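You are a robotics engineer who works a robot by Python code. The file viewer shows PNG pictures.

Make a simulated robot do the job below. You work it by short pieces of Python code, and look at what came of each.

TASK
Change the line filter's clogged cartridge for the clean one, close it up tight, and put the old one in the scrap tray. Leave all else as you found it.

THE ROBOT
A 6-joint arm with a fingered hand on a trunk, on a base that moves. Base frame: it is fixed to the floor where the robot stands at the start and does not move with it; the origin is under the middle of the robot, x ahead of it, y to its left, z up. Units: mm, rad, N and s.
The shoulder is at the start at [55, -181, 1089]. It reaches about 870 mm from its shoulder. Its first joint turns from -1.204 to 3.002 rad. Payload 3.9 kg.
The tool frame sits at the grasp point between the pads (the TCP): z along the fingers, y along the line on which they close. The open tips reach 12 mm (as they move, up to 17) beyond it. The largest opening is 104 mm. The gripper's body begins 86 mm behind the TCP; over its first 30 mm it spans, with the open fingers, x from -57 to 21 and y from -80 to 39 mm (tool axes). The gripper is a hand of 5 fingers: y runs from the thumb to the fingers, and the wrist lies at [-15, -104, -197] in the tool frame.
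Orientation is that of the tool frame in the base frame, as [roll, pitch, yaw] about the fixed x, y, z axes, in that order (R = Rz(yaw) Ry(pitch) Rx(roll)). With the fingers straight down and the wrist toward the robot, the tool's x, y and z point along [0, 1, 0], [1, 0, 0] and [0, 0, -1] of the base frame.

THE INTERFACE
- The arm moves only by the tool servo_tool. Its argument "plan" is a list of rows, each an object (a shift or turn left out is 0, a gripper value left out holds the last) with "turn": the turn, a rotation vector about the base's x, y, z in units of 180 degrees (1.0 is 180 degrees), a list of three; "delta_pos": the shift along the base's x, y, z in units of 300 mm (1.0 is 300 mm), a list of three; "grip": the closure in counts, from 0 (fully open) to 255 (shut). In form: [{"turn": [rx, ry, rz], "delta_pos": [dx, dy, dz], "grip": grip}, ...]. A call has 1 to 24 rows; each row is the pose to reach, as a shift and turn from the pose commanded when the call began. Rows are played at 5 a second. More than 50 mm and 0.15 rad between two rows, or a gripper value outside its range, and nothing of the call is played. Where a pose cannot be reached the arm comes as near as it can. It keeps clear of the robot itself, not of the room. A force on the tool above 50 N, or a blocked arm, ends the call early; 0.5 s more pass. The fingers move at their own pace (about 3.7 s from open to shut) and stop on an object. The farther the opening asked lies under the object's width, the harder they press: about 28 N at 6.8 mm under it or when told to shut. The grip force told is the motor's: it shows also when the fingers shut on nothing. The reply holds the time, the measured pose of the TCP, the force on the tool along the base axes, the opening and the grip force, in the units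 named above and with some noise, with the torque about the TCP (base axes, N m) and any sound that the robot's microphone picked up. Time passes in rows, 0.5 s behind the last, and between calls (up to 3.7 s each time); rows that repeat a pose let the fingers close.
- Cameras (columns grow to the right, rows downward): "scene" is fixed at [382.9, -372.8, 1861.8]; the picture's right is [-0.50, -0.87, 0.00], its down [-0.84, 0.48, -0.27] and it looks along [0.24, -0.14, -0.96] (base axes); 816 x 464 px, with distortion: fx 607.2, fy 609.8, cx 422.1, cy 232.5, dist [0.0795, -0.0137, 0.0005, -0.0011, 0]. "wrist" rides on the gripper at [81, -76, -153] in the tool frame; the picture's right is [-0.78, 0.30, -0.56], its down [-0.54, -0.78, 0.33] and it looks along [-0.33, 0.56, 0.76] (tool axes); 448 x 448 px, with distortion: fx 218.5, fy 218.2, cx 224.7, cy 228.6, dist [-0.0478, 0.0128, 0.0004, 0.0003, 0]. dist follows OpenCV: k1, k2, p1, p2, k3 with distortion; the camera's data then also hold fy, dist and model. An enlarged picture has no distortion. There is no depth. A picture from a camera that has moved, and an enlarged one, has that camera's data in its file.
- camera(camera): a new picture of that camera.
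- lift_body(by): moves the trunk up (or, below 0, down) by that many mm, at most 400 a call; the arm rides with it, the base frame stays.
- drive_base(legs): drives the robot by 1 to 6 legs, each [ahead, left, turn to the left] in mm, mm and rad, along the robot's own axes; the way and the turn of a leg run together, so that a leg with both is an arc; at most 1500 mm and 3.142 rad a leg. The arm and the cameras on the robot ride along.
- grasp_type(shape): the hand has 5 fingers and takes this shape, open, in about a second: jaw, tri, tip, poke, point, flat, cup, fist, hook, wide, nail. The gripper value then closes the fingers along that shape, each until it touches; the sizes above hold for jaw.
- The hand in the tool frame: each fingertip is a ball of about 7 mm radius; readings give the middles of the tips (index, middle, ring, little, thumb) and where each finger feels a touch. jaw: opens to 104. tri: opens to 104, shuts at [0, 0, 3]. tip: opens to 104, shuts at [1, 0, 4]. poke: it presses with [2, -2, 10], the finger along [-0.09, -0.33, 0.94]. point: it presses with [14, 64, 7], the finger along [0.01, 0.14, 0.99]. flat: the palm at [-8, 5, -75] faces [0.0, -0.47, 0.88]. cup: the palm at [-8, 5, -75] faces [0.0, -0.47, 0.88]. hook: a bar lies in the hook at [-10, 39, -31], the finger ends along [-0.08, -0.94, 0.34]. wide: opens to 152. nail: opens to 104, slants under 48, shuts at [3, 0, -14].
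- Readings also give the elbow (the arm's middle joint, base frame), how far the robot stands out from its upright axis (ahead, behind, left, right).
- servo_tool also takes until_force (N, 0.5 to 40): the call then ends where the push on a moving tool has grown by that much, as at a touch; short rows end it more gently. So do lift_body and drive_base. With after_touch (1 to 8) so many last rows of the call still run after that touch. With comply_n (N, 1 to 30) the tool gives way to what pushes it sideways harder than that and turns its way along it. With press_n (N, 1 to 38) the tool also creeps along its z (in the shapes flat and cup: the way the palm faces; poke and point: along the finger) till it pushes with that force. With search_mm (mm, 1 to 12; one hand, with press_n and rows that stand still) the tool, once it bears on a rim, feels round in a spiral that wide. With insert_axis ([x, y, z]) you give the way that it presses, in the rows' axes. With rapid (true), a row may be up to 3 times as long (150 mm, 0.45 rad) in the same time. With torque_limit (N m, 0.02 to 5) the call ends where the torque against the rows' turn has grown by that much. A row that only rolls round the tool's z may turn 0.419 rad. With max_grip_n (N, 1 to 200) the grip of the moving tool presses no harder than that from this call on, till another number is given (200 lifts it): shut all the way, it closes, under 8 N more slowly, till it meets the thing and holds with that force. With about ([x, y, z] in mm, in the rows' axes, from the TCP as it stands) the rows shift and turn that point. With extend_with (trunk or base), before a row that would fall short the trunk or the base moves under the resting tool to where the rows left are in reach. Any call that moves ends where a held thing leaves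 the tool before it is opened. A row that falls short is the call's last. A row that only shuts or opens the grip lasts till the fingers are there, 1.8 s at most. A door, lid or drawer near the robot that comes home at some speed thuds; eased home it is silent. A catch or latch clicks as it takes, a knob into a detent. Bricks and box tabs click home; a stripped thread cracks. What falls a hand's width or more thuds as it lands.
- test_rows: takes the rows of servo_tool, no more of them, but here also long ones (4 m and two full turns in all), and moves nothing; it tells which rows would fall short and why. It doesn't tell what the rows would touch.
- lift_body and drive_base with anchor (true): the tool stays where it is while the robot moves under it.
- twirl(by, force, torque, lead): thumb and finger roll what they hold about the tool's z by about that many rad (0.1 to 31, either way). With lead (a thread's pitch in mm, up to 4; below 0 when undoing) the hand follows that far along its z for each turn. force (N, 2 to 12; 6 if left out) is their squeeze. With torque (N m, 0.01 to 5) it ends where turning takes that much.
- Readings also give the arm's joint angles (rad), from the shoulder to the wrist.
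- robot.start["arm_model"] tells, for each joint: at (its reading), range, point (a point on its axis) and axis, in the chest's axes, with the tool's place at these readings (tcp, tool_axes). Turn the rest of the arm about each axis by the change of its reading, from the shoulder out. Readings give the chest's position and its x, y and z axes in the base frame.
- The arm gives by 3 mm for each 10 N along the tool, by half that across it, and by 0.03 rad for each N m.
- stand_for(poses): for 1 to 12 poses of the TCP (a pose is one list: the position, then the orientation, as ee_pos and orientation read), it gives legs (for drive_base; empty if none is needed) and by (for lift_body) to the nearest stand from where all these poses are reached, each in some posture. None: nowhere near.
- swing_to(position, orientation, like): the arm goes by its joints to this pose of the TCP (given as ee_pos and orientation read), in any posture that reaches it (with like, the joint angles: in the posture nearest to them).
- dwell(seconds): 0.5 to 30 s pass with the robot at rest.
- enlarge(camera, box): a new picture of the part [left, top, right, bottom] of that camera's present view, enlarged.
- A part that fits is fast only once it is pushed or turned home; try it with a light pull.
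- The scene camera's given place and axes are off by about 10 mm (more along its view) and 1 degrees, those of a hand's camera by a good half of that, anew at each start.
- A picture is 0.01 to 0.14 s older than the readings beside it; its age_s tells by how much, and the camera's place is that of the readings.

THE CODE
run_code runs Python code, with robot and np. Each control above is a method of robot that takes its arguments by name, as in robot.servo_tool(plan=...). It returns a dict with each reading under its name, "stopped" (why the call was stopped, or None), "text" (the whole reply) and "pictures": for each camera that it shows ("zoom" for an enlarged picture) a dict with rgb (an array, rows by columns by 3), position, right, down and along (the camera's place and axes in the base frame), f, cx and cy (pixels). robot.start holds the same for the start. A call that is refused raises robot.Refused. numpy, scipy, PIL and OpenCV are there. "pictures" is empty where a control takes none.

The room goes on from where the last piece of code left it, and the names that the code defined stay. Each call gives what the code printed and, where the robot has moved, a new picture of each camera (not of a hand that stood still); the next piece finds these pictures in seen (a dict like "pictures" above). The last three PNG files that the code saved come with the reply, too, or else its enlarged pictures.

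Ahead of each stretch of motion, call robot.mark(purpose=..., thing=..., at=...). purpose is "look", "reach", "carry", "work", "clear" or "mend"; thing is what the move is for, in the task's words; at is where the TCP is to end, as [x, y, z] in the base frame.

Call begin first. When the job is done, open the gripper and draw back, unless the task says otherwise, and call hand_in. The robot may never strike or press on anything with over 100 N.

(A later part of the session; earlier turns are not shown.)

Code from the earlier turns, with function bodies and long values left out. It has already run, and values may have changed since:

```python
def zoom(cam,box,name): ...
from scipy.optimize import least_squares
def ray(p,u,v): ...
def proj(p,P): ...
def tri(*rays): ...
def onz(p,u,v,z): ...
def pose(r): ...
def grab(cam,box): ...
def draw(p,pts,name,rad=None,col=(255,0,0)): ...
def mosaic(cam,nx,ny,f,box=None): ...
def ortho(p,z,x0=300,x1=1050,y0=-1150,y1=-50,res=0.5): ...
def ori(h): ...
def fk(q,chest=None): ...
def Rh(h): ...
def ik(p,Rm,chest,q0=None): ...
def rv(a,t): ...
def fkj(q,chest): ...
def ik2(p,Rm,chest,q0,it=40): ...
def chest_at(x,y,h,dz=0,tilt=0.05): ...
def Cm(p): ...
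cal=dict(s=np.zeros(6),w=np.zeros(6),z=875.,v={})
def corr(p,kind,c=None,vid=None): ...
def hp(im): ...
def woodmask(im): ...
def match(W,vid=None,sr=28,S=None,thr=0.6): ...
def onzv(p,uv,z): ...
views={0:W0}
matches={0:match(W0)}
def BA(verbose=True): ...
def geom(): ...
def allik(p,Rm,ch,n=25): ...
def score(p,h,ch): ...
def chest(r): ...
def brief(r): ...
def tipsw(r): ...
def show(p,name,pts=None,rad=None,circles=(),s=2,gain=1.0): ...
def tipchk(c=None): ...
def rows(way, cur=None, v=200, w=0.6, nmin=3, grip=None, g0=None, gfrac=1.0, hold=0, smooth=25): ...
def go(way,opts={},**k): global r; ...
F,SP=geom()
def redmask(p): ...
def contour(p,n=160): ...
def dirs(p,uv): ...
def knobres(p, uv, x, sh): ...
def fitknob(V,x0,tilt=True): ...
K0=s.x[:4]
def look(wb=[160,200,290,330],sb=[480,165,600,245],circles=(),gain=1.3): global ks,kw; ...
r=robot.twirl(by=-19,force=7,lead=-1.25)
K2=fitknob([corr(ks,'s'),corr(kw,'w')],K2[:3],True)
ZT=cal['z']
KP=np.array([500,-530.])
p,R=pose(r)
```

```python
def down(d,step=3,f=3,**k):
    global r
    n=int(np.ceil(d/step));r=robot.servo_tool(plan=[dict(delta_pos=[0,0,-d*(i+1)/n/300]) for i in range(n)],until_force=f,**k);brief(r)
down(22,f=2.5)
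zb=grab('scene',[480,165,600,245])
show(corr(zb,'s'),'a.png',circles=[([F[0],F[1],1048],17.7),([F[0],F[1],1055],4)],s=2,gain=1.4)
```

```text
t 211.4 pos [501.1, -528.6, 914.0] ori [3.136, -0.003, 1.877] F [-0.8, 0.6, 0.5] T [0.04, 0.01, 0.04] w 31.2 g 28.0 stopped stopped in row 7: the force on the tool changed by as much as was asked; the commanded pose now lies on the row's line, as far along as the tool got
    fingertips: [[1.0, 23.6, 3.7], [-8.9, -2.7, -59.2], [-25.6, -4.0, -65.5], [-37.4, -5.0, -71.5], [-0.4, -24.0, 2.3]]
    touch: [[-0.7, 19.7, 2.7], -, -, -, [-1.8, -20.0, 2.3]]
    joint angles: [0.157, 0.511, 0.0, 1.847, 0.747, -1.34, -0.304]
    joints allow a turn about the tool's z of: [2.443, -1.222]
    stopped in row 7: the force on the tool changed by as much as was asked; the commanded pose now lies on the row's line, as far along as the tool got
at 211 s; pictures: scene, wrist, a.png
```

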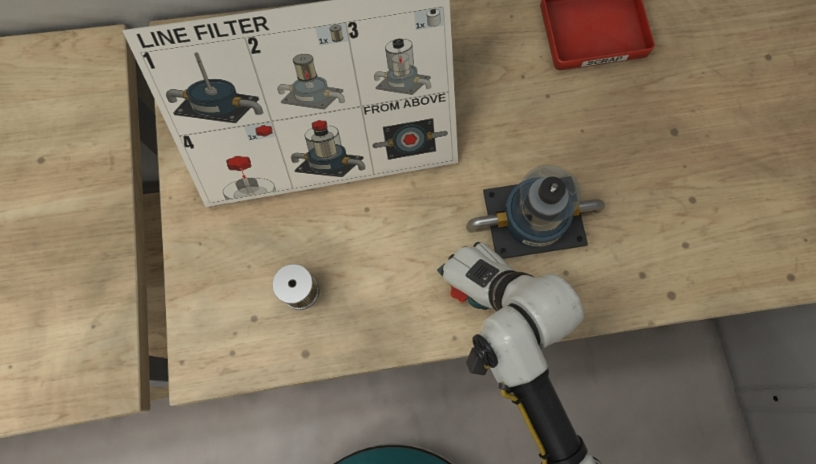

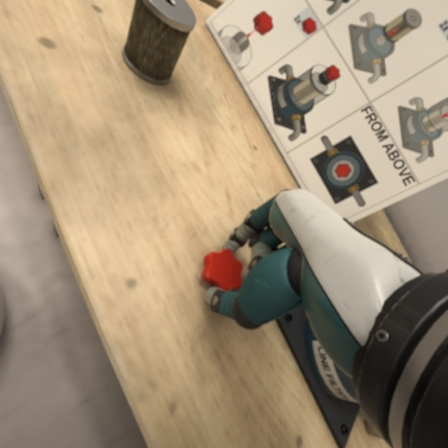

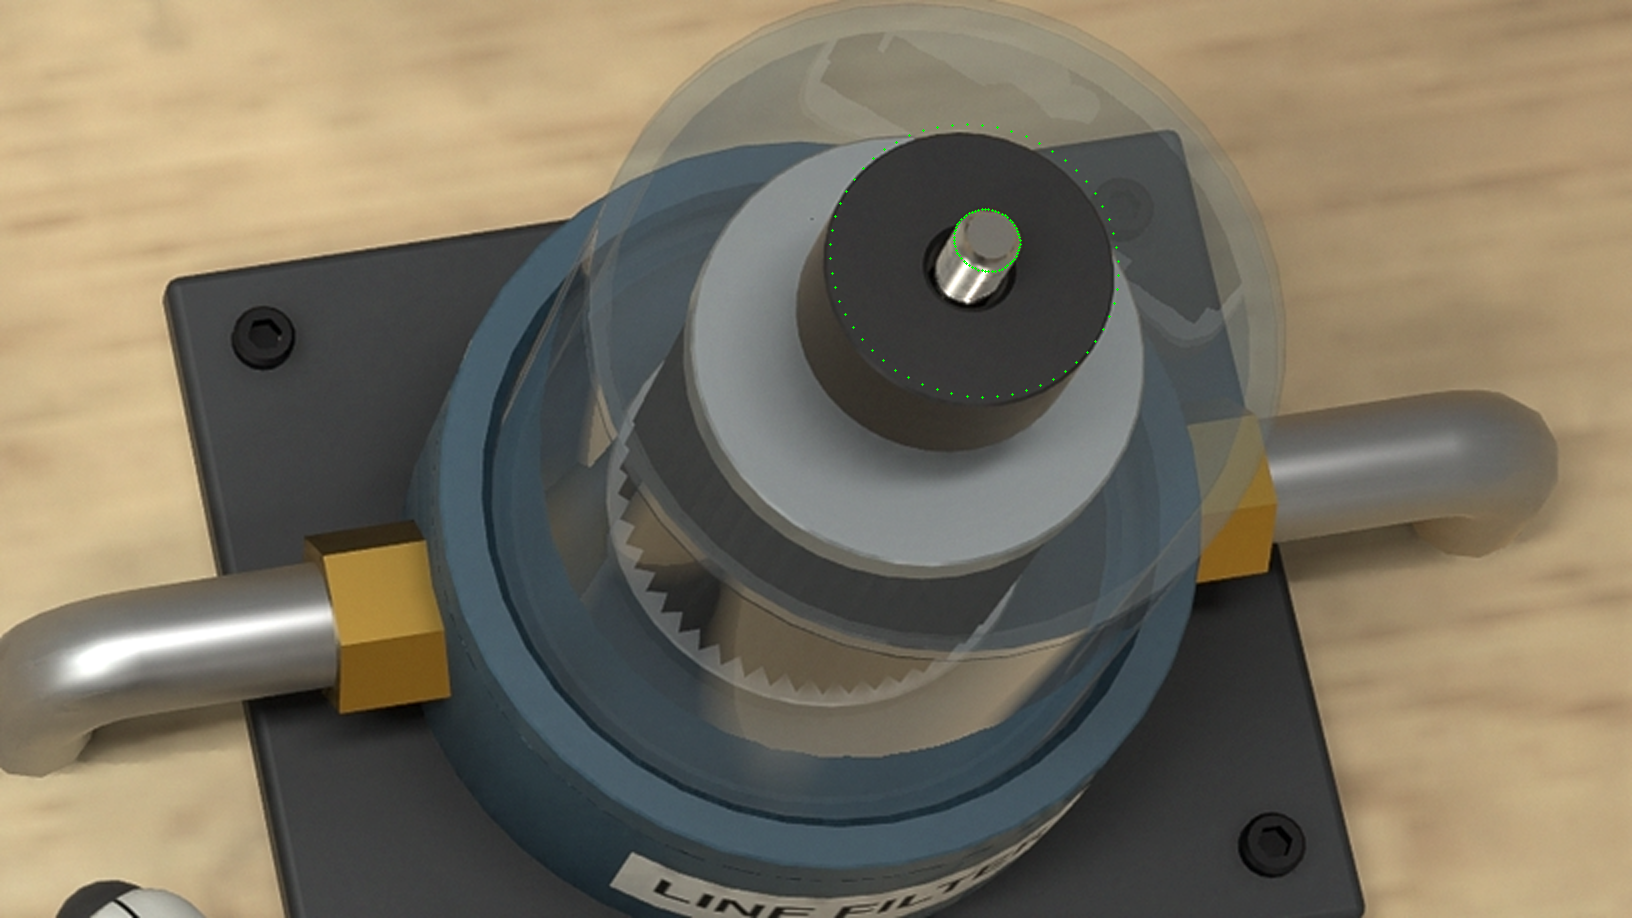

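```python
robot.mark(purpose='clear',thing='red knob',at=[501,-529,940])
r=robot.servo_tool(plan=[dict(delta_pos=[0,0,-1/300],grip=125)]);brief(r)
kw=grab('wrist',[160,200,290,330]);print(fitknob([corr(kw,'w')],[501,-529,917]))
robot.mark(purpose='reach',thing='bowl of the line filter',at=[F[0],F[1],1041])
p,R=pose(r);HB=0.4
go([([p[0],p[1],1085],None),([F[0],F[1],1087],Rh(HB))],v=200,smooth=70)
r=robot.grasp_type(shape='tri');brief(r)
views[6]=mosaic('wrist',3,3,700);matches[6]=match(views[6],sr=6);BA();F,SP=geom()
look(wb=[130,215,260,345],sb=[400,250,520,330])
```

```text
t 212.0 pos [501.5, -529.0, 913.8] ori [3.138, -0.003, 1.877] F [0.7, -0.4, 0.3] T [-0.02, -0.03, 0.01] w 39.5 g 0.1 stopped None
    fingertips: [[-0.9, 27.2, 3.6], [-8.9, -2.7, -59.2], [-25.6, -4.0, -65.5], [-37.4, -5.0, -71.5], [-1.8, -26.9, 3.2]]
    joint angles: [0.159, 0.51, 0.0, 1.84, 0.745, -1.339, -0.307]
    joints allow a turn about the tool's z of: [2.443, -1.222]
knob [ 503.544 -530.698  916.251    0.011    0.01     0.515] res 0.188
[ 503.544 -530.698  916.251    0.011    0.01     0.515]
10 rows
t 214.7 pos [546.0, -696.0, 1087.6] ori [-3.138, -0.002, 1.972] F [-0.5, -0.6, -0.1] T [0.02, -0.01, 0.02] w 53.0 g 0.0 stopped None
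    fingertips: [[0.6, 32.7, 4.7], [-8.9, -4.6, -47.0], [-24.7, -7.1, -55.2], [-35.6, -8.2, -62.0], [0.4, -35.1, 3.0]]
    joint angles: [0.798, 0.749, 0.0, 1.3, 1.042, -1.653, -0.63]
    joints allow a turn about the tool's z of: [2.967, -0.524]
t 215.6 pos [546.3, -696.2, 1087.7] ori [-3.138, -0.002, 1.972] F [-0.2, 0.1, -0.2] T [0.02, -0.03, 0.0] w 93.5 g 0.1 stopped None
    fingertips: [[7.8, 55.6, 3.9], [-8.4, 52.6, 3.5], [-24.7, -7.1, -55.2], [-35.6, -8.2, -62.0], [-0.8, -58.0, 1.4]]
    joint angles: [0.799, 0.749, 0.0, 1.299, 1.042, -1.653, -0.632]
scene [ 5.112 -8.946  6.944 -0.005  0.01  -0.005] 
wrist [ 1.344 -0.661 -9.015  0.009  0.005  0.009] sd [0.971 0.669 1.279 0.001 0.001 0.001] 
z 901.1568765544961 1.649627637449466
0 289 med err 0.11 [ 0.273 -0.519 -0.128  0.002  0.001 -0.   ]
1 386 med err 0.09 [ 0.413 -0.198  0.337 -0.001 -0.    -0.001]
2 558 med err 0.08 [ 0.413 -0.296 -0.119 -0.002 -0.001  0.001]
3 298 med err 0.12 [-0.584 -0.134  0.017 -0.     0.001 -0.001]
4 232 med err 0.12 [ 0.088  0.584 -0.273 -0.     0.001  0.001]
5 321 med err 0.11 [-0.429  0.246 -0.185  0.    -0.     0.   ]
6 296 med err 0.1 [-0.16   0.311  0.322  0.001 -0.     0.001]
screws [ 612.784 -652.678  910.28 ] [ 522.826 -618.753  910.358] [ 478.594 -736.85   909.806] centre [ 545.689 -694.764  910.043]
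spare top [ 625.02  -307.645  971.448] dia 57.37131011064281
knob top [ 545.727 -694.745 1061.145] [0.04, 0.04] dia 41.93513912001481
 lobes [ 0.065 -0.853 -1.949 -3.027  2.268  1.193] [20.85  21.272 21.007 21.324 21.54  21.656] valley 17.343612844395295
bowl top [ 545.464 -694.876 1024.204] [0.25, 0.25] dia 88.0101824645284
old top [ 545.643 -694.787 1013.869] [0.05, 0.05] dia 57.84752368266794
boss bottom [ 545.794 -694.711 1028.357] [0.12, 0.12] dia 35.450909719185866
rim [ 545.208 -695.003  948.362] [0.54, 0.54] dia 104.15700832501061
at 216 s; pictures: scene, wrist, a.png, b.png
```

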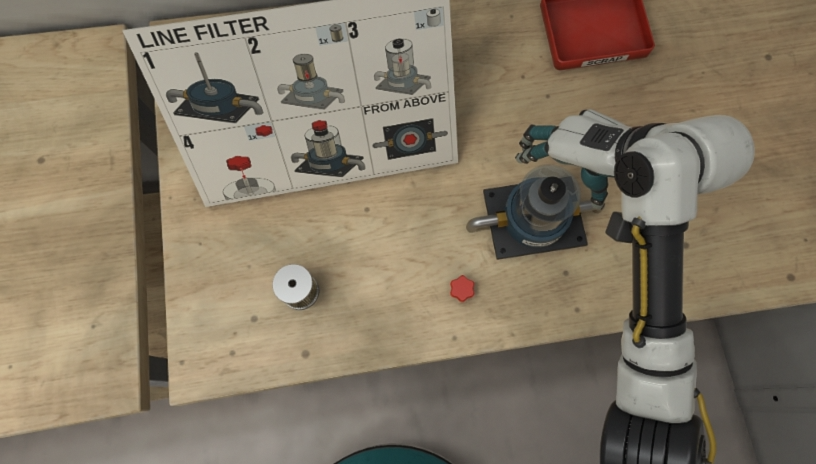

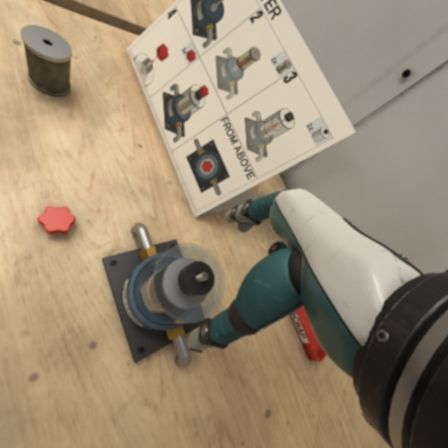

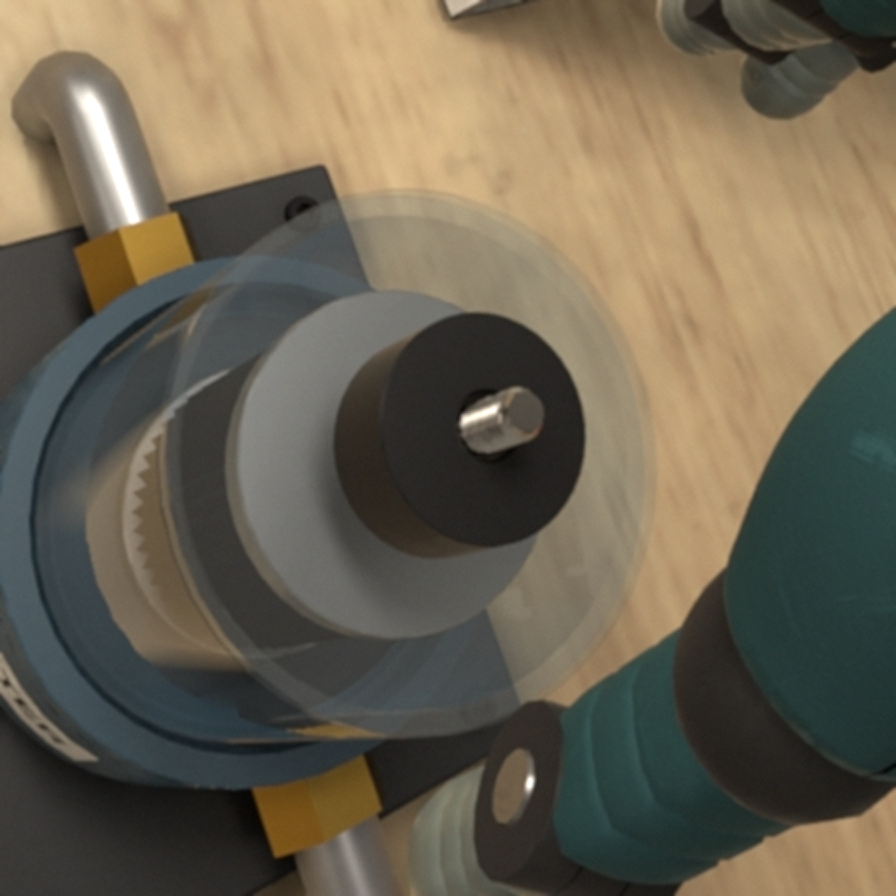

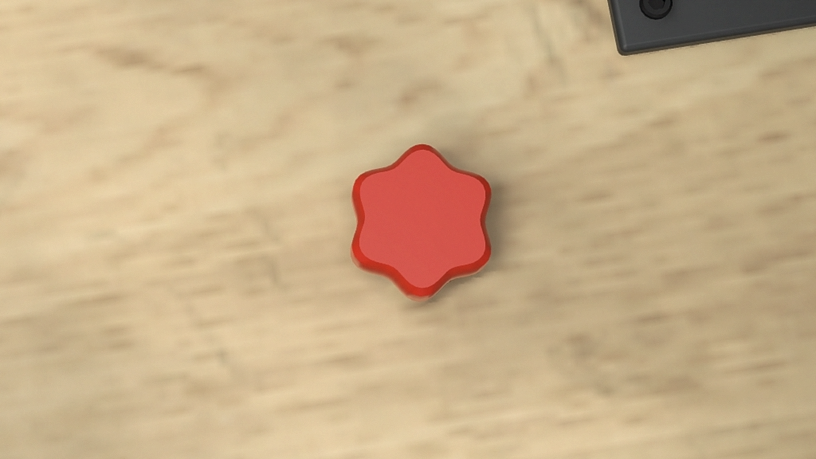

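```python
ksK=ks
ST,e=tri(ray(corr(zb,'s'),989/2,237/2),ray(corr(kw,'w',vid=6),526/2,411/2));print('stud top',ST,e)
print('boss top',tri(ray(corr(zb,'s'),969/2,268/2),ray(corr(kw,'w',vid=6),485/2,426/2)))
kb6=kw
go([([F[0],F[1],1041.0],Rh(HB))],v=50,grip=135)
r=robot.servo_tool(plan=[dict(grip=255)],max_grip_n=22);brief(r)
look(wb=[140,205,270,335])
```

```text
stud top [ 545.565 -694.747 1057.017] [0.31, 0.31]
boss top (array([ 545.726, -695.05 , 1044.171]), [0.04, 0.04])
7 rows
t 218.4 pos [543.7, -695.7, 1039.1] ori [3.14, 0.005, 1.962] F [0.1, -0.2, 0.0] T [-0.02, 0.0, 0.03] w 48.0 g 0.1 stopped None
    fingertips: [[7.8, 30.9, 4.0], [-8.4, 30.5, 4.0], [-24.7, -7.1, -55.2], [-35.6, -8.2, -62.0], [0.3, -32.0, 2.8]]
    joint angles: [0.695, 0.744, 0.0, 1.295, 1.051, -1.543, -0.663]
    joints allow a turn about the tool's z of: [2.793, -0.524]
t 220.2 pos [543.8, -695.3, 1038.9] ori [3.14, 0.005, 1.962] F [1.2, -1.4, -0.4] T [-0.01, -0.03, -0.07] w 28.3 g 17.8 stopped None
    mean force: [0.36, 0.3, -0.04]
    fingertips: [[8.9, 20.3, 4.5], [-8.2, 22.7, 4.5], [-24.6, -6.6, -61.1], [-36.2, -7.5, -66.9], [-0.6, -22.1, 2.6]]
    touch: [[6.8, 16.5, 4.3], [-6.7, 17.0, 3.6], -, -, [-0.2, -16.8, 2.3]]
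    joint angles: [0.693, 0.744, 0.0, 1.297, 1.052, -1.543, -0.661]
    joints allow a turn about the tool's z of: [2.793, -0.524]
at 220 s; pictures: scene, wrist, a.png, b.png
```

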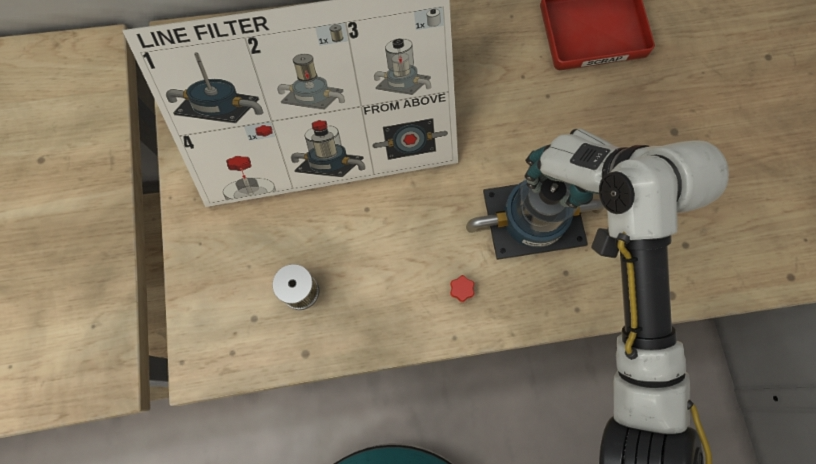

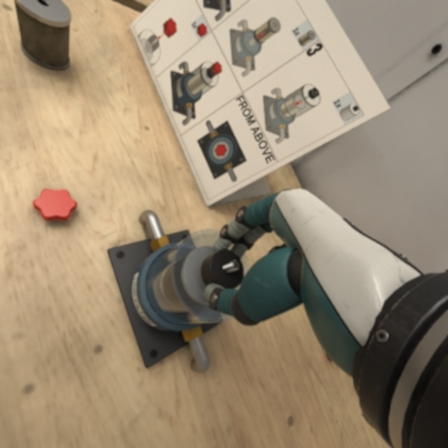

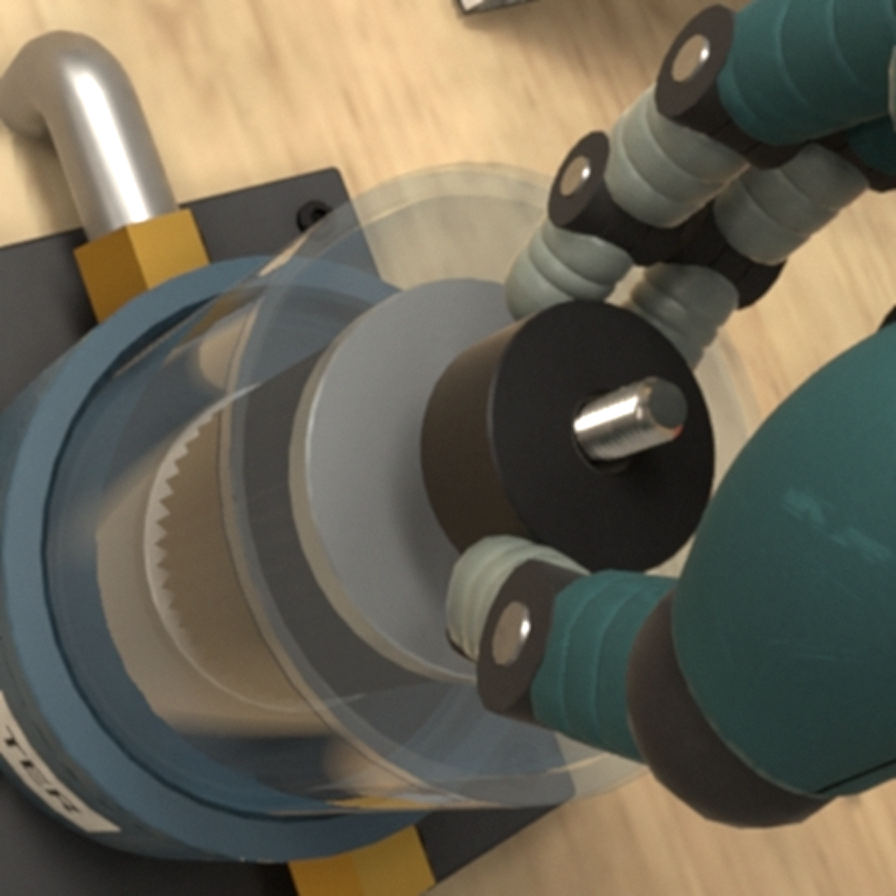

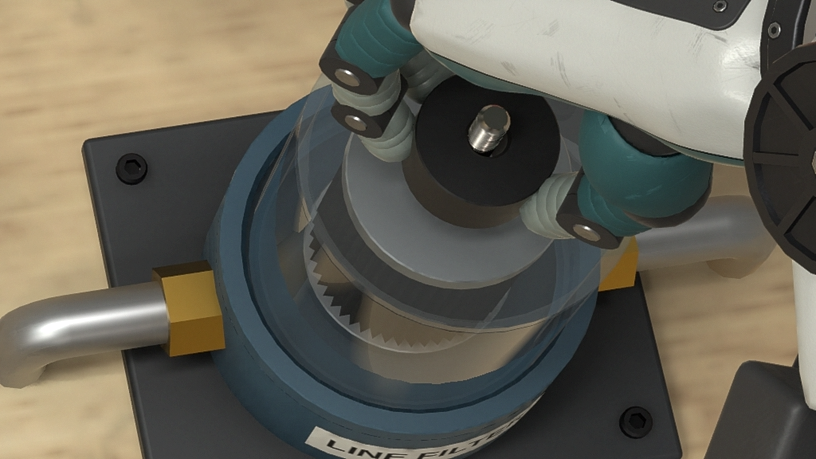

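```python
rB=r;kB=kw;BP=np.array([640,-462.])
robot.mark(purpose='carry',thing='bowl (off the filter, aside on the bench)',at=[*BP,1000])
zs=[2,6,12,20,30,44,62,82,102,120,134,140]
r=robot.servo_tool(plan=[dict(delta_pos=[0,0,z/300]) for z in zs]);brief(r)
look(wb=[110,200,280,370],sb=[470,140,620,250])
```

```text
t 223.1 pos [542.1, -694.3, 1178.4] ori [3.14, 0.005, 1.962] F [-0.5, 0.2, 0.2] T [-0.03, 0.0, 0.02] w 26.4 g 22.1 stopped None
    fingertips: [[8.9, 20.3, 4.5], [-8.2, 22.7, 4.5], [-25.1, -5.0, -65.0], [-37.6, -4.7, -69.4], [0.0, -21.0, 3.0]]
    touch: [[6.1, 16.6, 3.9], [-7.1, 18.1, 4.8], -, -, [1.2, -16.2, 3.5]]
    joint angles: [0.99, 0.744, 0.0, 1.311, 1.009, -1.829, -0.562]
    joints allow a turn about the tool's z of: [2.269, -0.349]
at 223 s; pictures: scene, wrist, a.png, b.png
```

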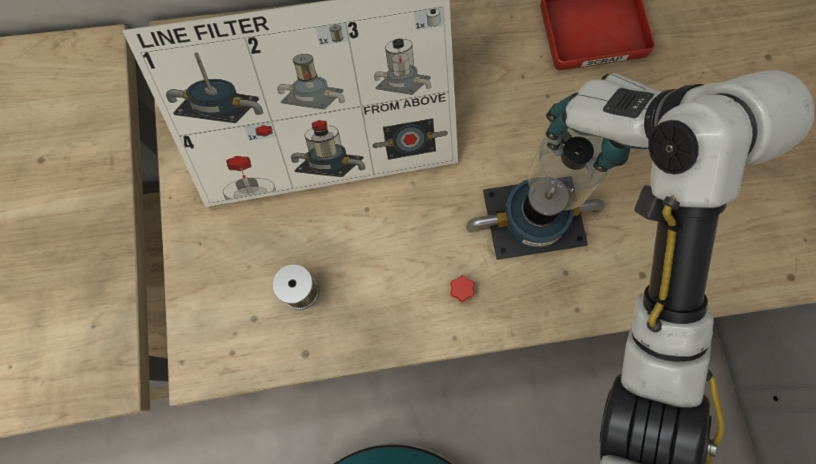

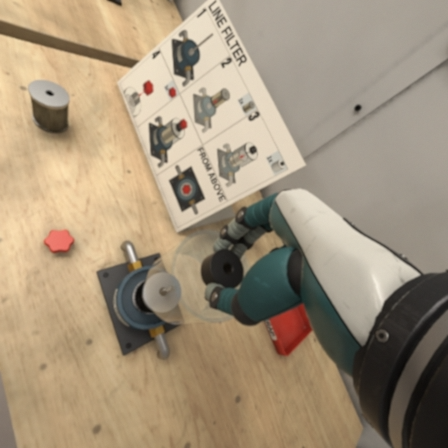

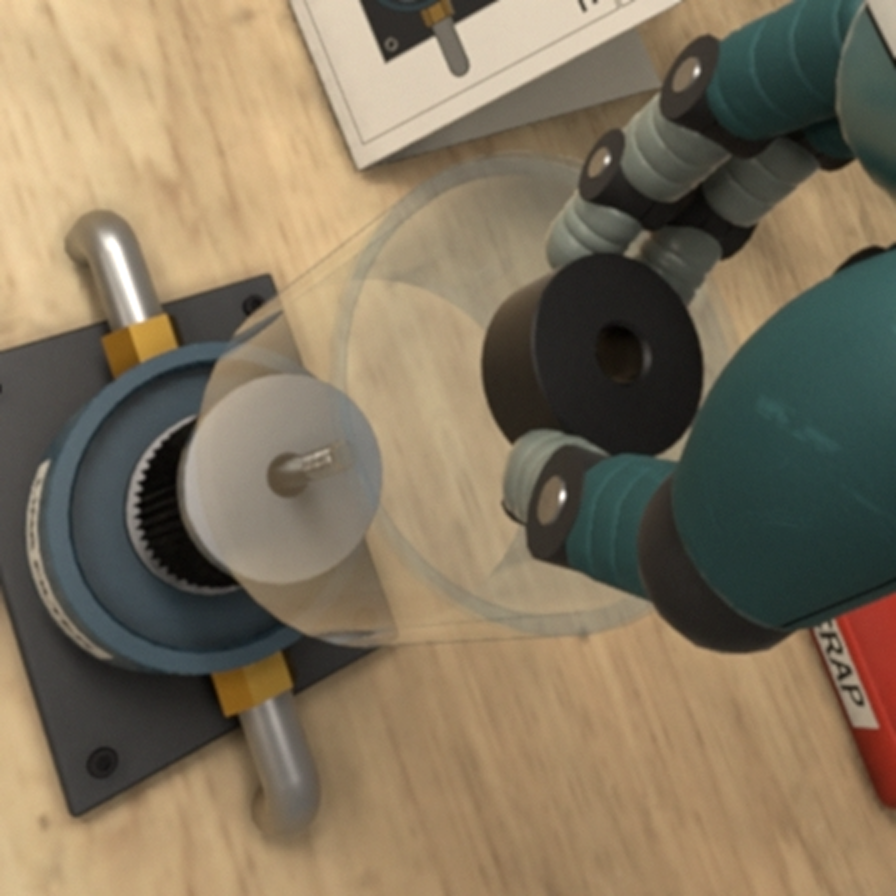

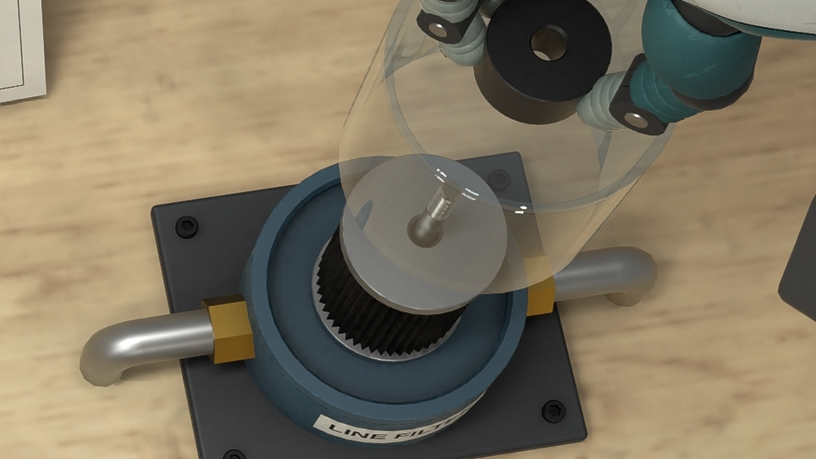

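```python
def fitcirc(obs,x0,rad=None):
    def f(x):
        return np.concatenate([np.linalg.norm(onzv(p,np.array(uv,float),x[2])[:,:2]-x[:2],axis=1)-(rad or x[3]) for p,uv in obs])
    s=least_squares(f,x0);print('circle',s.x,'res',np.abs(s.fun).max().round(2));return s.x
bb=fitcirc([(corr(kw,'w'),np.array([(200,420),(228,350),(280,305),(380,279),(450,303),(245,590),(300,630),(370,646)])/2),(corr(ks,'s'),[(339,160),(345,200),(500,293),(540,283),(575,262)])],[542,-694,1080,44])
print(tri(ray(corr(kw,'w'),622/2,354/2),ray(corr(ks,'s'),548,43)))
for uv in [(458,162),(207,206)]: print('card foot',onz(corr(robot.start['pictures']['scene'],'s'),*uv,ZT))
pl=rows([([580,-600,1185],None),([*BP,1120],None),([*BP,1012],None)],v=170,smooth=60);print(robot.test_rows(plan=pl)['text'])
```

```text
circle [ 543.687 -695.632 1079.74    42.987] res 1.47
(array([ 544.596, -693.733, 1183.479]), [0.04, 0.04])
card foot [ 691.64  -635.905  901.125]
card foot [ 826.216 -239.212  901.125]
every row is in reach
fingertips at the last pose, as now bent (base frame): [[658.0, -446.0, 1008.0], [667.0, -462.0, 1008.0], [648.0, -487.0, 1077.0], [652.0, -498.0, 1082.0], [623.0, -470.0, 1009.0]]
at 223 s; pictures: scene, wrist
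```

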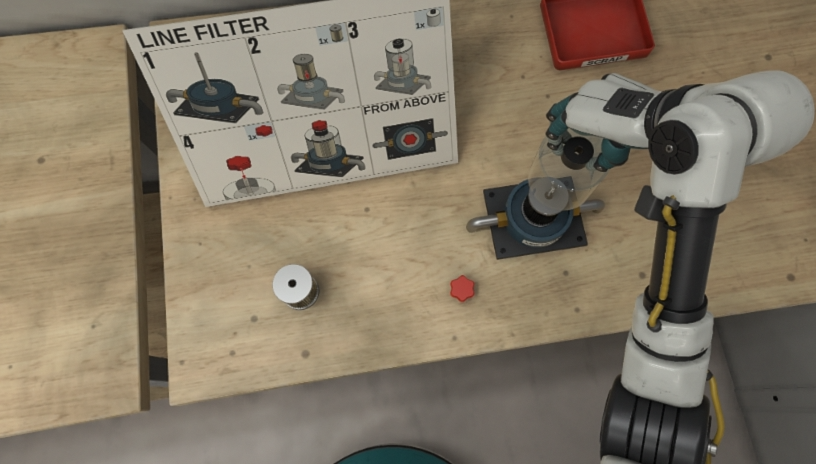

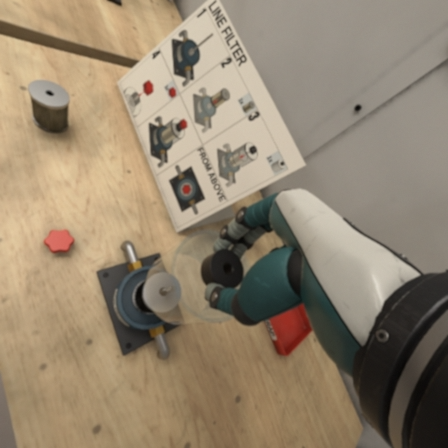

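```python
r=robot.servo_tool(plan=pl);brief(r)
down(18,f=2.5)
zc=grab('scene',[480,165,600,245]);show(corr(zc,'s'),'a.png',s=2,gain=1.3)
```

```text
t 226.0 pos [643.8, -462.0, 1013.6] ori [3.14, 0.005, 1.962] F [0.5, -0.4, -1.2] T [-0.02, 0.01, 0.03] w 26.4 g 21.7 stopped None
    fingertips: [[8.9, 20.3, 4.5], [-8.2, 22.7, 4.5], [-25.1, -5.0, -65.0], [-37.6, -4.7, -69.4], [0.0, -21.0, 3.0]]
    touch: [[5.9, 17.3, 4.6], [-7.1, 17.1, 4.5], -, -, [0.8, -15.4, 2.7]]
    joint angles: [0.7, 0.138, 0.0, 1.478, 0.454, -1.6, -0.461]
    joints allow a turn about the tool's z of: [2.618, -1.047]
t 227.8 pos [643.5, -462.9, 994.6] ori [3.138, 0.005, 1.962] F [-0.1, -0.3, 0.3] T [0.03, 0.01, -0.01] w 26.3 g 22.1 stopped None
    fingertips: [[8.9, 20.3, 4.5], [-8.2, 22.7, 4.5], [-25.1, -5.0, -65.0], [-37.6, -4.7, -69.4], [1.5, -21.2, 3.2]]
    touch: [[5.7, 16.8, 3.8], [-6.5, 18.2, 4.4], -, -, [0.6, -15.9, 3.0]]
    joint angles: [0.675, 0.14, 0.0, 1.457, 0.456, -1.559, -0.478]
    joints allow a turn about the tool's z of: [2.443, -1.047]
at 228 s; pictures: scene, wrist, a.png
```

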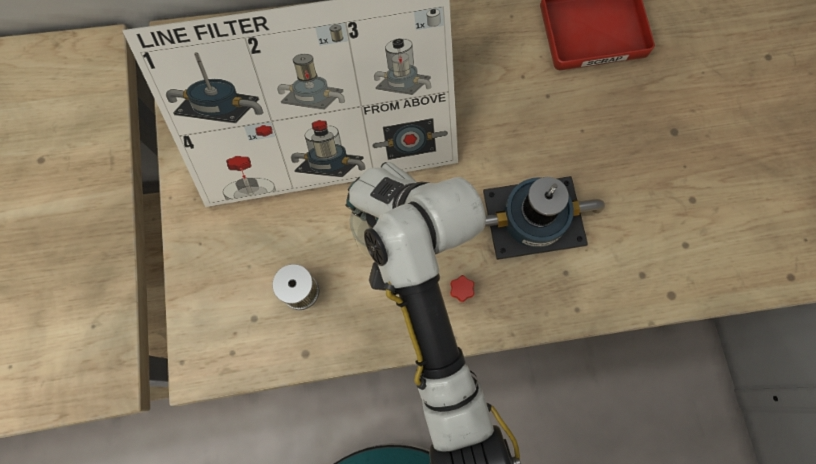

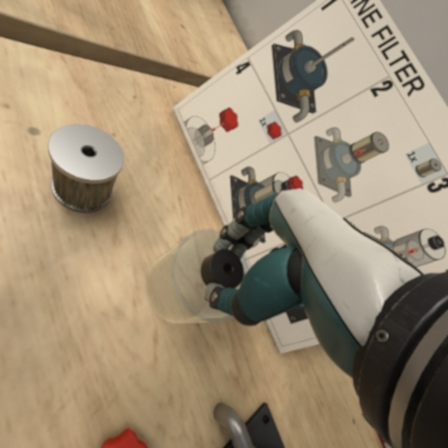

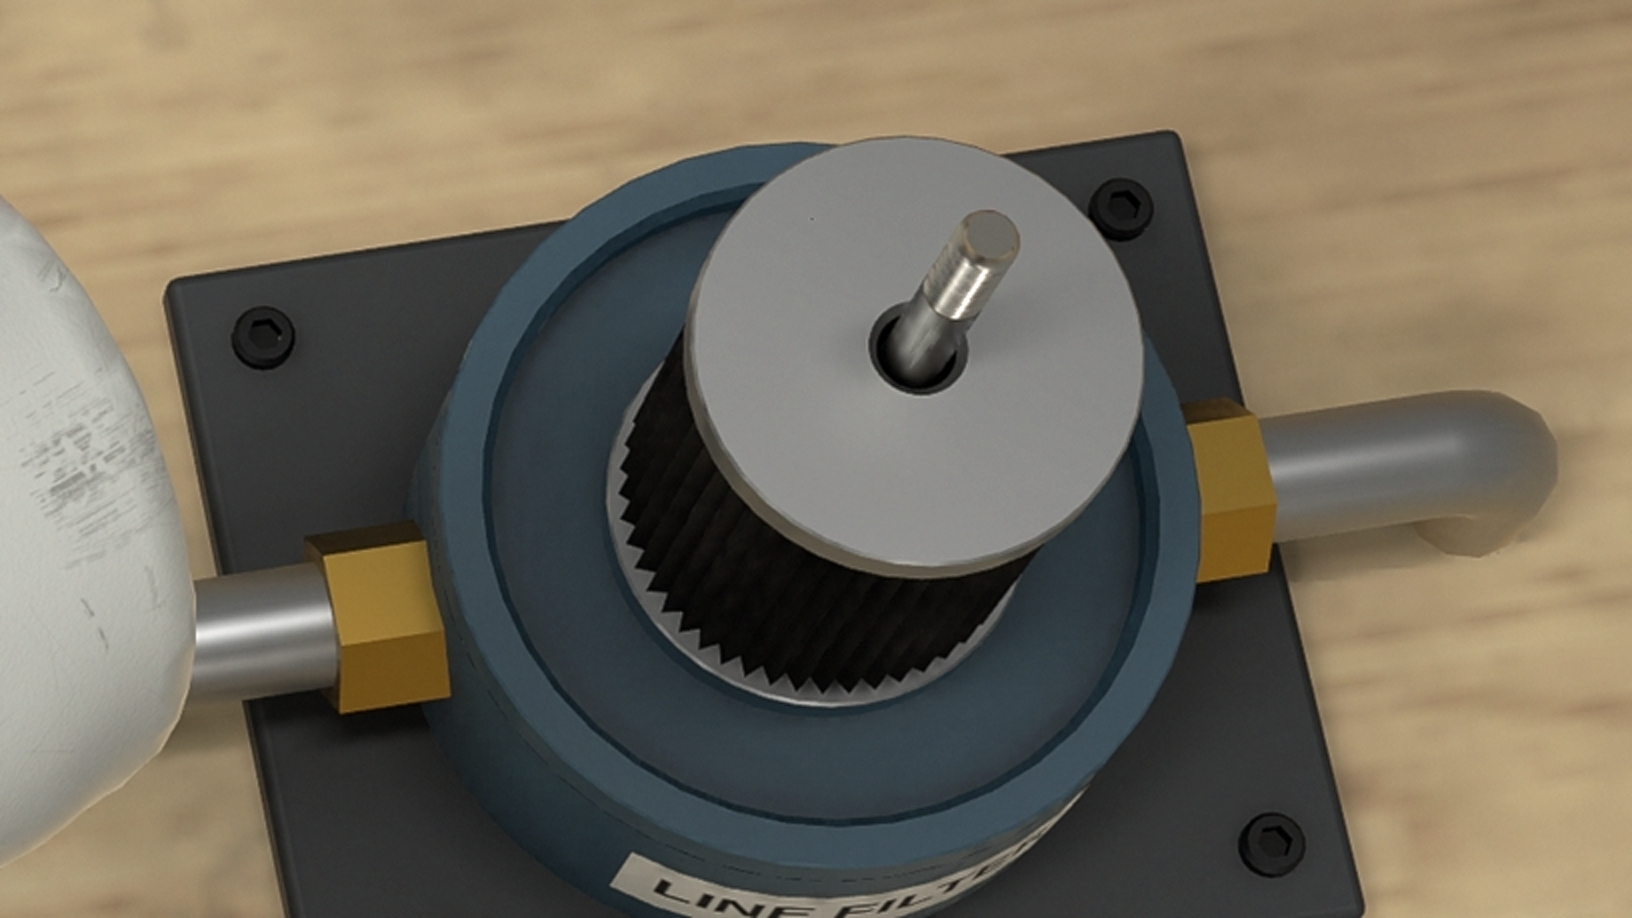

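```python
down(9,step=1.5,f=2.0)
kw=grab('wrist',[110,200,280,370]);show(corr(kw,'w'),'a.png',gain=1.3)
print(tri(ray(corr(kw,'w'),311,177),(np.array(r['ee_pos']),np.array([0,0,1.]))))
```

```text
t 228.7 pos [643.7, -463.3, 994.6] ori [3.14, 0.005, 1.962] F [-0.5, -0.5, -0.2] T [-0.01, 0.0, -0.01] w 26.3 g 21.4 stopped stopped in row 2: the force on the tool changed by as much as was asked; the commanded pose now lies on the row's line, as far along as the tool got
    fingertips: [[8.9, 20.3, 4.5], [-8.2, 22.7, 4.5], [-25.1, -5.0, -65.0], [-37.6, -4.7, -69.4], [1.5, -21.2, 3.2]]
    touch: [[6.1, 17.6, 4.1], [-7.0, 17.7, 3.9], -, -, [0.9, -17.3, 2.7]]
    joint angles: [0.679, 0.138, 0.0, 1.452, 0.454, -1.559, -0.478]
    joints allow a turn about the tool's z of: [2.443, -1.047]
    stopped in row 2: the force on the tool changed by as much as was asked; the commanded pose now lies on the row's line, as far along as the tool got
(array([ 643.926, -462.783, 1001.018]), [0.56, 0.56])
at 229 s; pictures: scene, wrist, a.png
```

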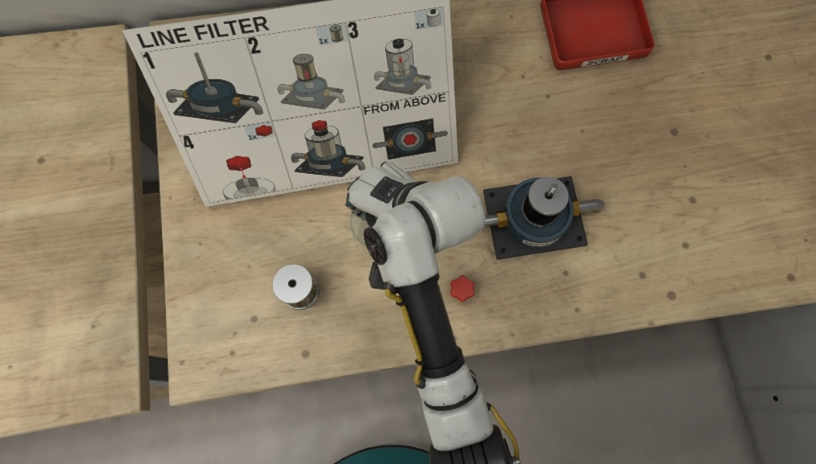

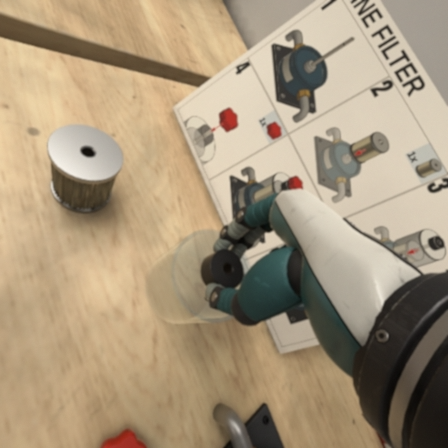

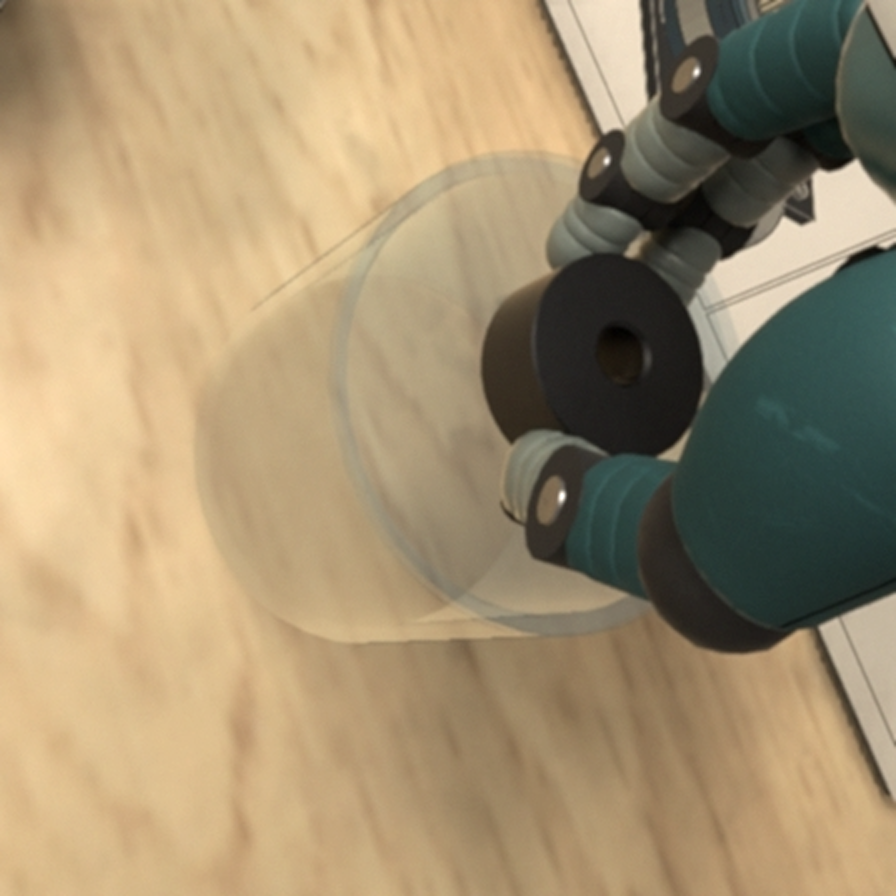

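```python
rBP=r
wsp=grab('wrist',[35,115,135,215])
views[7]=mosaic('wrist',2,3,700,box=[0,60,290,448]);matches[7]=match(views[7],sr=6)
robot.mark(purpose='clear',thing='bowl',at=[643,-463,1030])
r=robot.servo_tool(plan=[dict(grip=135)]);brief(r)
kBP=grab('wrist',[160,205,270,315])
robot.mark(purpose='reach',thing='clogged cartridge',at=[F[0],F[1],1005])
p,R=pose(r);HC=0.3
go([([p[0],p[1],1050],None),([590,-590,1085],None),([F[0],F[1],1085],Rh(HC)),([F[0],F[1],1045],None)],v=200,smooth=35,grip=55)
look(wb=[120,210,270,360])
views[8]=mosaic('wrist',2,3,700,box=[0,60,290,448]);matches[8]=match(views[8],sr=6);BA();F,SP=geom()
```

```text
t 230.1 pos [644.6, -461.6, 994.1] ori [3.14, 0.005, 1.962] F [-1.1, 0.4, 0.1] T [-0.03, -0.01, 0.0] w 48.0 g 0.0 stopped None
    mean force: [0.16, -0.19, 0.37]
    fingertips: [[9.1, 31.2, 4.9], [-8.2, 32.0, 3.9], [-24.6, -6.4, -55.6], [-36.2, -8.5, -62.6], [-0.4, -31.9, 3.8]]
    joint angles: [0.677, 0.136, 0.0, 1.456, 0.452, -1.56, -0.478]
    joints allow a turn about the tool's z of: [2.443, -1.047]
11 rows
t 232.7 pos [544.5, -695.2, 1044.2] ori [3.139, -0.006, 1.881] F [-0.2, -0.1, -0.2] T [0.02, 0.0, -0.02] w 82.9 g 0.1 stopped None
    fingertips: [[8.8, 47.0, 4.5], [-8.7, 47.1, 3.2], [-24.6, -6.4, -55.6], [-37.0, -7.8, -62.7], [-0.1, -49.0, 2.8]]
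    joint angles: [0.67, 0.75, 0.0, 1.344, 1.023, -1.522, -0.557]
    joints allow a turn about the tool's z of: [2.793, -0.698]
scene [ 5.359 -8.715  6.711 -0.005  0.009 -0.005] 
wrist [ 1.444 -0.396 -8.973  0.009  0.005  0.008] sd [0.963 0.646 1.268 0.001 0.001 0.001] 
z 900.9982504893192 1.6409279045332927
0 289 med err 0.11 [ 0.233 -0.407 -0.291  0.002  0.     0.   ]
1 386 med err 0.09 [ 0.481 -0.145  0.28  -0.001 -0.    -0.001]
2 558 med err 0.08 [ 0.516 -0.265 -0.235 -0.002 -0.001  0.001]
3 298 med err 0.12 [-0.628 -0.176 -0.039 -0.001  0.    -0.001]
4 232 med err 0.12 [ 0.036  0.547 -0.312 -0.001  0.001  0.001]
5 321 med err 0.11 [-0.605  0.191 -0.314 -0.    -0.001  0.   ]
6 296 med err 0.1 [-0.298  0.268  0.203  0.001 -0.     0.001]
7 140 med err 0.1 [ 0.152  0.744  0.209  0.    -0.001 -0.001]
8 141 med err 0.16 [ 0.127 -0.761  0.469  0.001  0.001 -0.   ]
screws [ 612.653 -652.723  910.126] [ 522.645 -618.838  910.206] [ 478.466 -736.999  909.654] centre [ 545.559 -694.861  909.89 ]
spare top [ 624.695 -307.567  971.314] dia 57.390494631242134
knob top [ 545.596 -694.842 1061.039] [0.04, 0.04] dia 41.9494527055536
 lobes [ 0.065 -0.853 -1.949 -3.026  2.269  1.194] [20.857 21.279 21.015 21.331 21.547 21.664] valley 17.349581711441346
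bowl top [ 545.334 -694.973 1024.086] [0.25, 0.25] dia 88.04010513020906
old top [ 545.513 -694.884 1013.748] [0.05, 0.05] dia 57.86716868562391
boss bottom [ 545.664 -694.808 1028.241] [0.12, 0.12] dia 35.462967281973924
rim [ 545.078 -695.1    948.221] [0.54, 0.54] dia 104.19213417662333
at 233 s; pictures: scene, wrist, a.png, b.png
```

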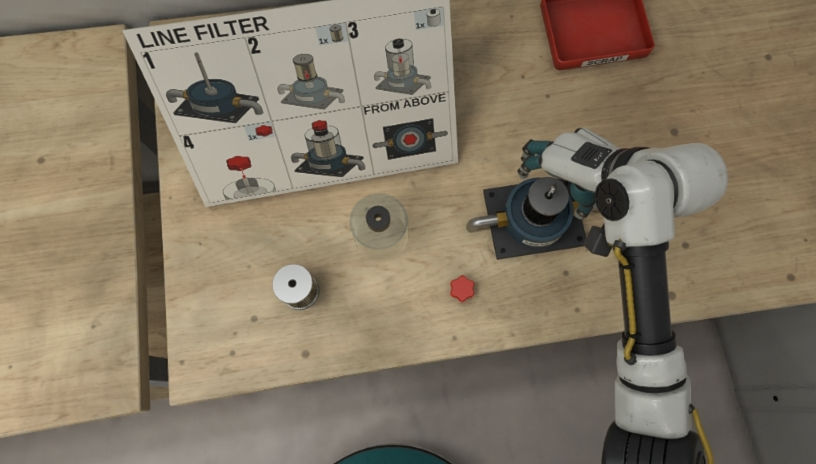

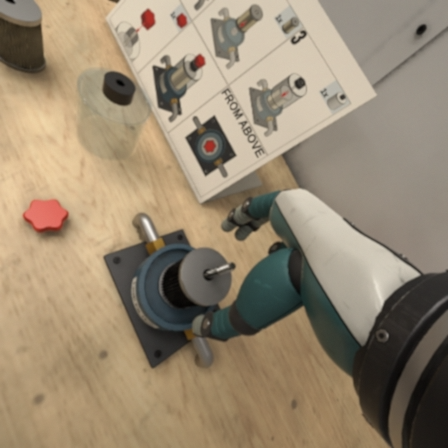

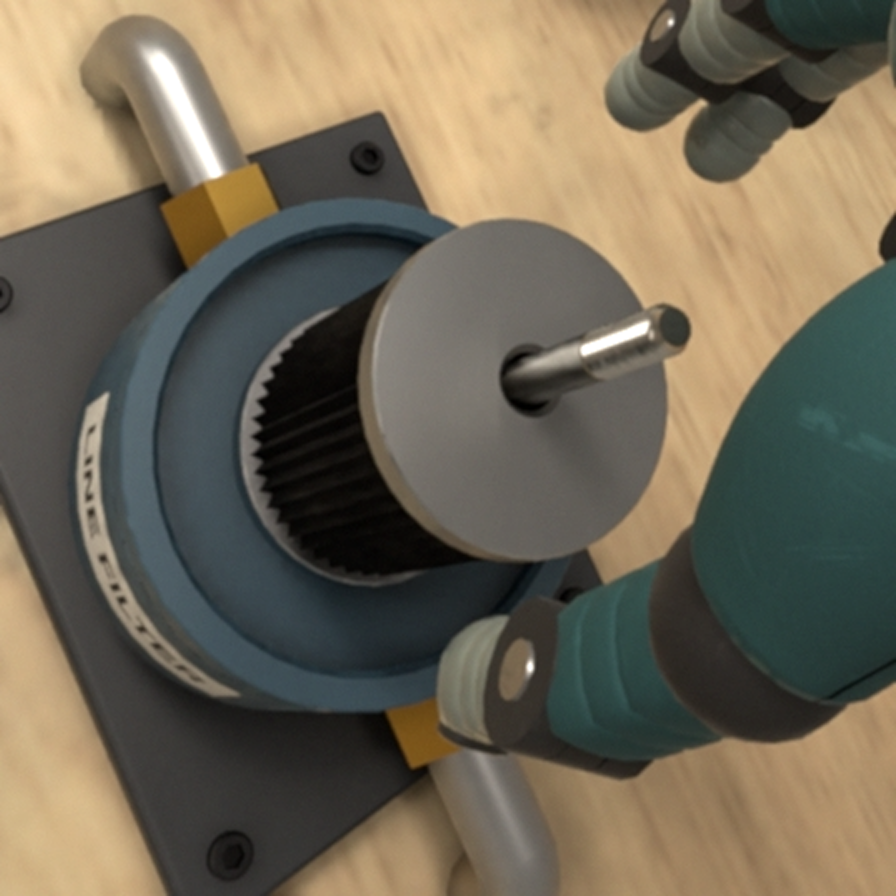

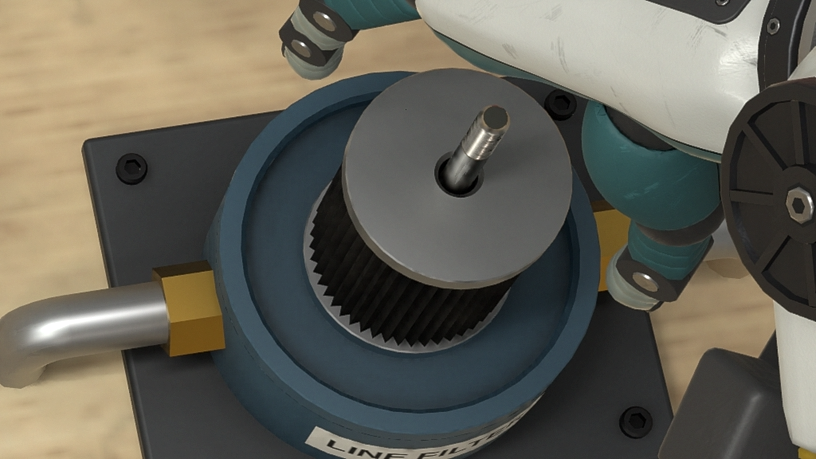

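```python
kO=kw;print('stud',tri(ray(corr(ks,'s'),495,118.5),ray(corr(kw,'w',vid=8),676/2,327/2)),'cart top',tri(ray(corr(ks,'s'),459,174),ray(corr(kw,'w',vid=8),532/2,379/2)))
go([([F[0],F[1],1006.0],Rh(HC))],v=50,grip=80,opts=dict(until_force=5))
if r['stopped'] is None:
    r=robot.servo_tool(plan=[dict(grip=255)],max_grip_n=20);brief(r)
look(wb=[120,200,270,350])
```

```text
stud (array([ 545.206, -694.83 , 1057.232]), [0.29, 0.29]) cart top (array([ 545.255, -694.719, 1015.629]), [0.13, 0.13])
6 rows
t 234.8 pos [544.1, -694.9, 1007.7] ori [-3.14, 0.006, 1.863] F [0.2, 0.0, 0.5] T [0.02, 0.0, -0.01] w 72.7 g 0.2 stopped None
    fingertips: [[9.1, 43.0, 4.5], [-9.0, 43.0, 3.5], [-25.1, -6.6, -55.2], [-35.9, -7.8, -62.5], [-0.1, -43.2, 3.2]]
    joint angles: [0.607, 0.73, 0.0, 1.328, 0.998, -1.442, -0.576]
    joints allow a turn about the tool's z of: [2.793, -0.524]
t 237.0 pos [544.5, -694.7, 1007.7] ori [3.141, 0.006, 1.863] F [0.5, -0.5, -1.3] T [0.01, -0.02, -0.01] w 45.7 g 20.0 stopped None
    mean force: [0.58, 0.17, -0.08]
    fingertips: [[9.1, 31.3, 4.1], [-9.3, 31.1, 3.5], [-25.8, -7.4, -61.5], [-36.0, -7.2, -67.1], [0.3, -31.8, 2.9]]
    touch: [[8.6, 26.5, 3.6], [-6.8, 26.5, 3.4], -, -, [1.7, -26.9, 0.9]]
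    joint angles: [0.606, 0.731, 0.0, 1.33, 1.0, -1.44, -0.574]
    joints allow a turn about the tool's z of: [2.793, -0.524]
at 237 s; pictures: scene, wrist, a.png, b.png
```

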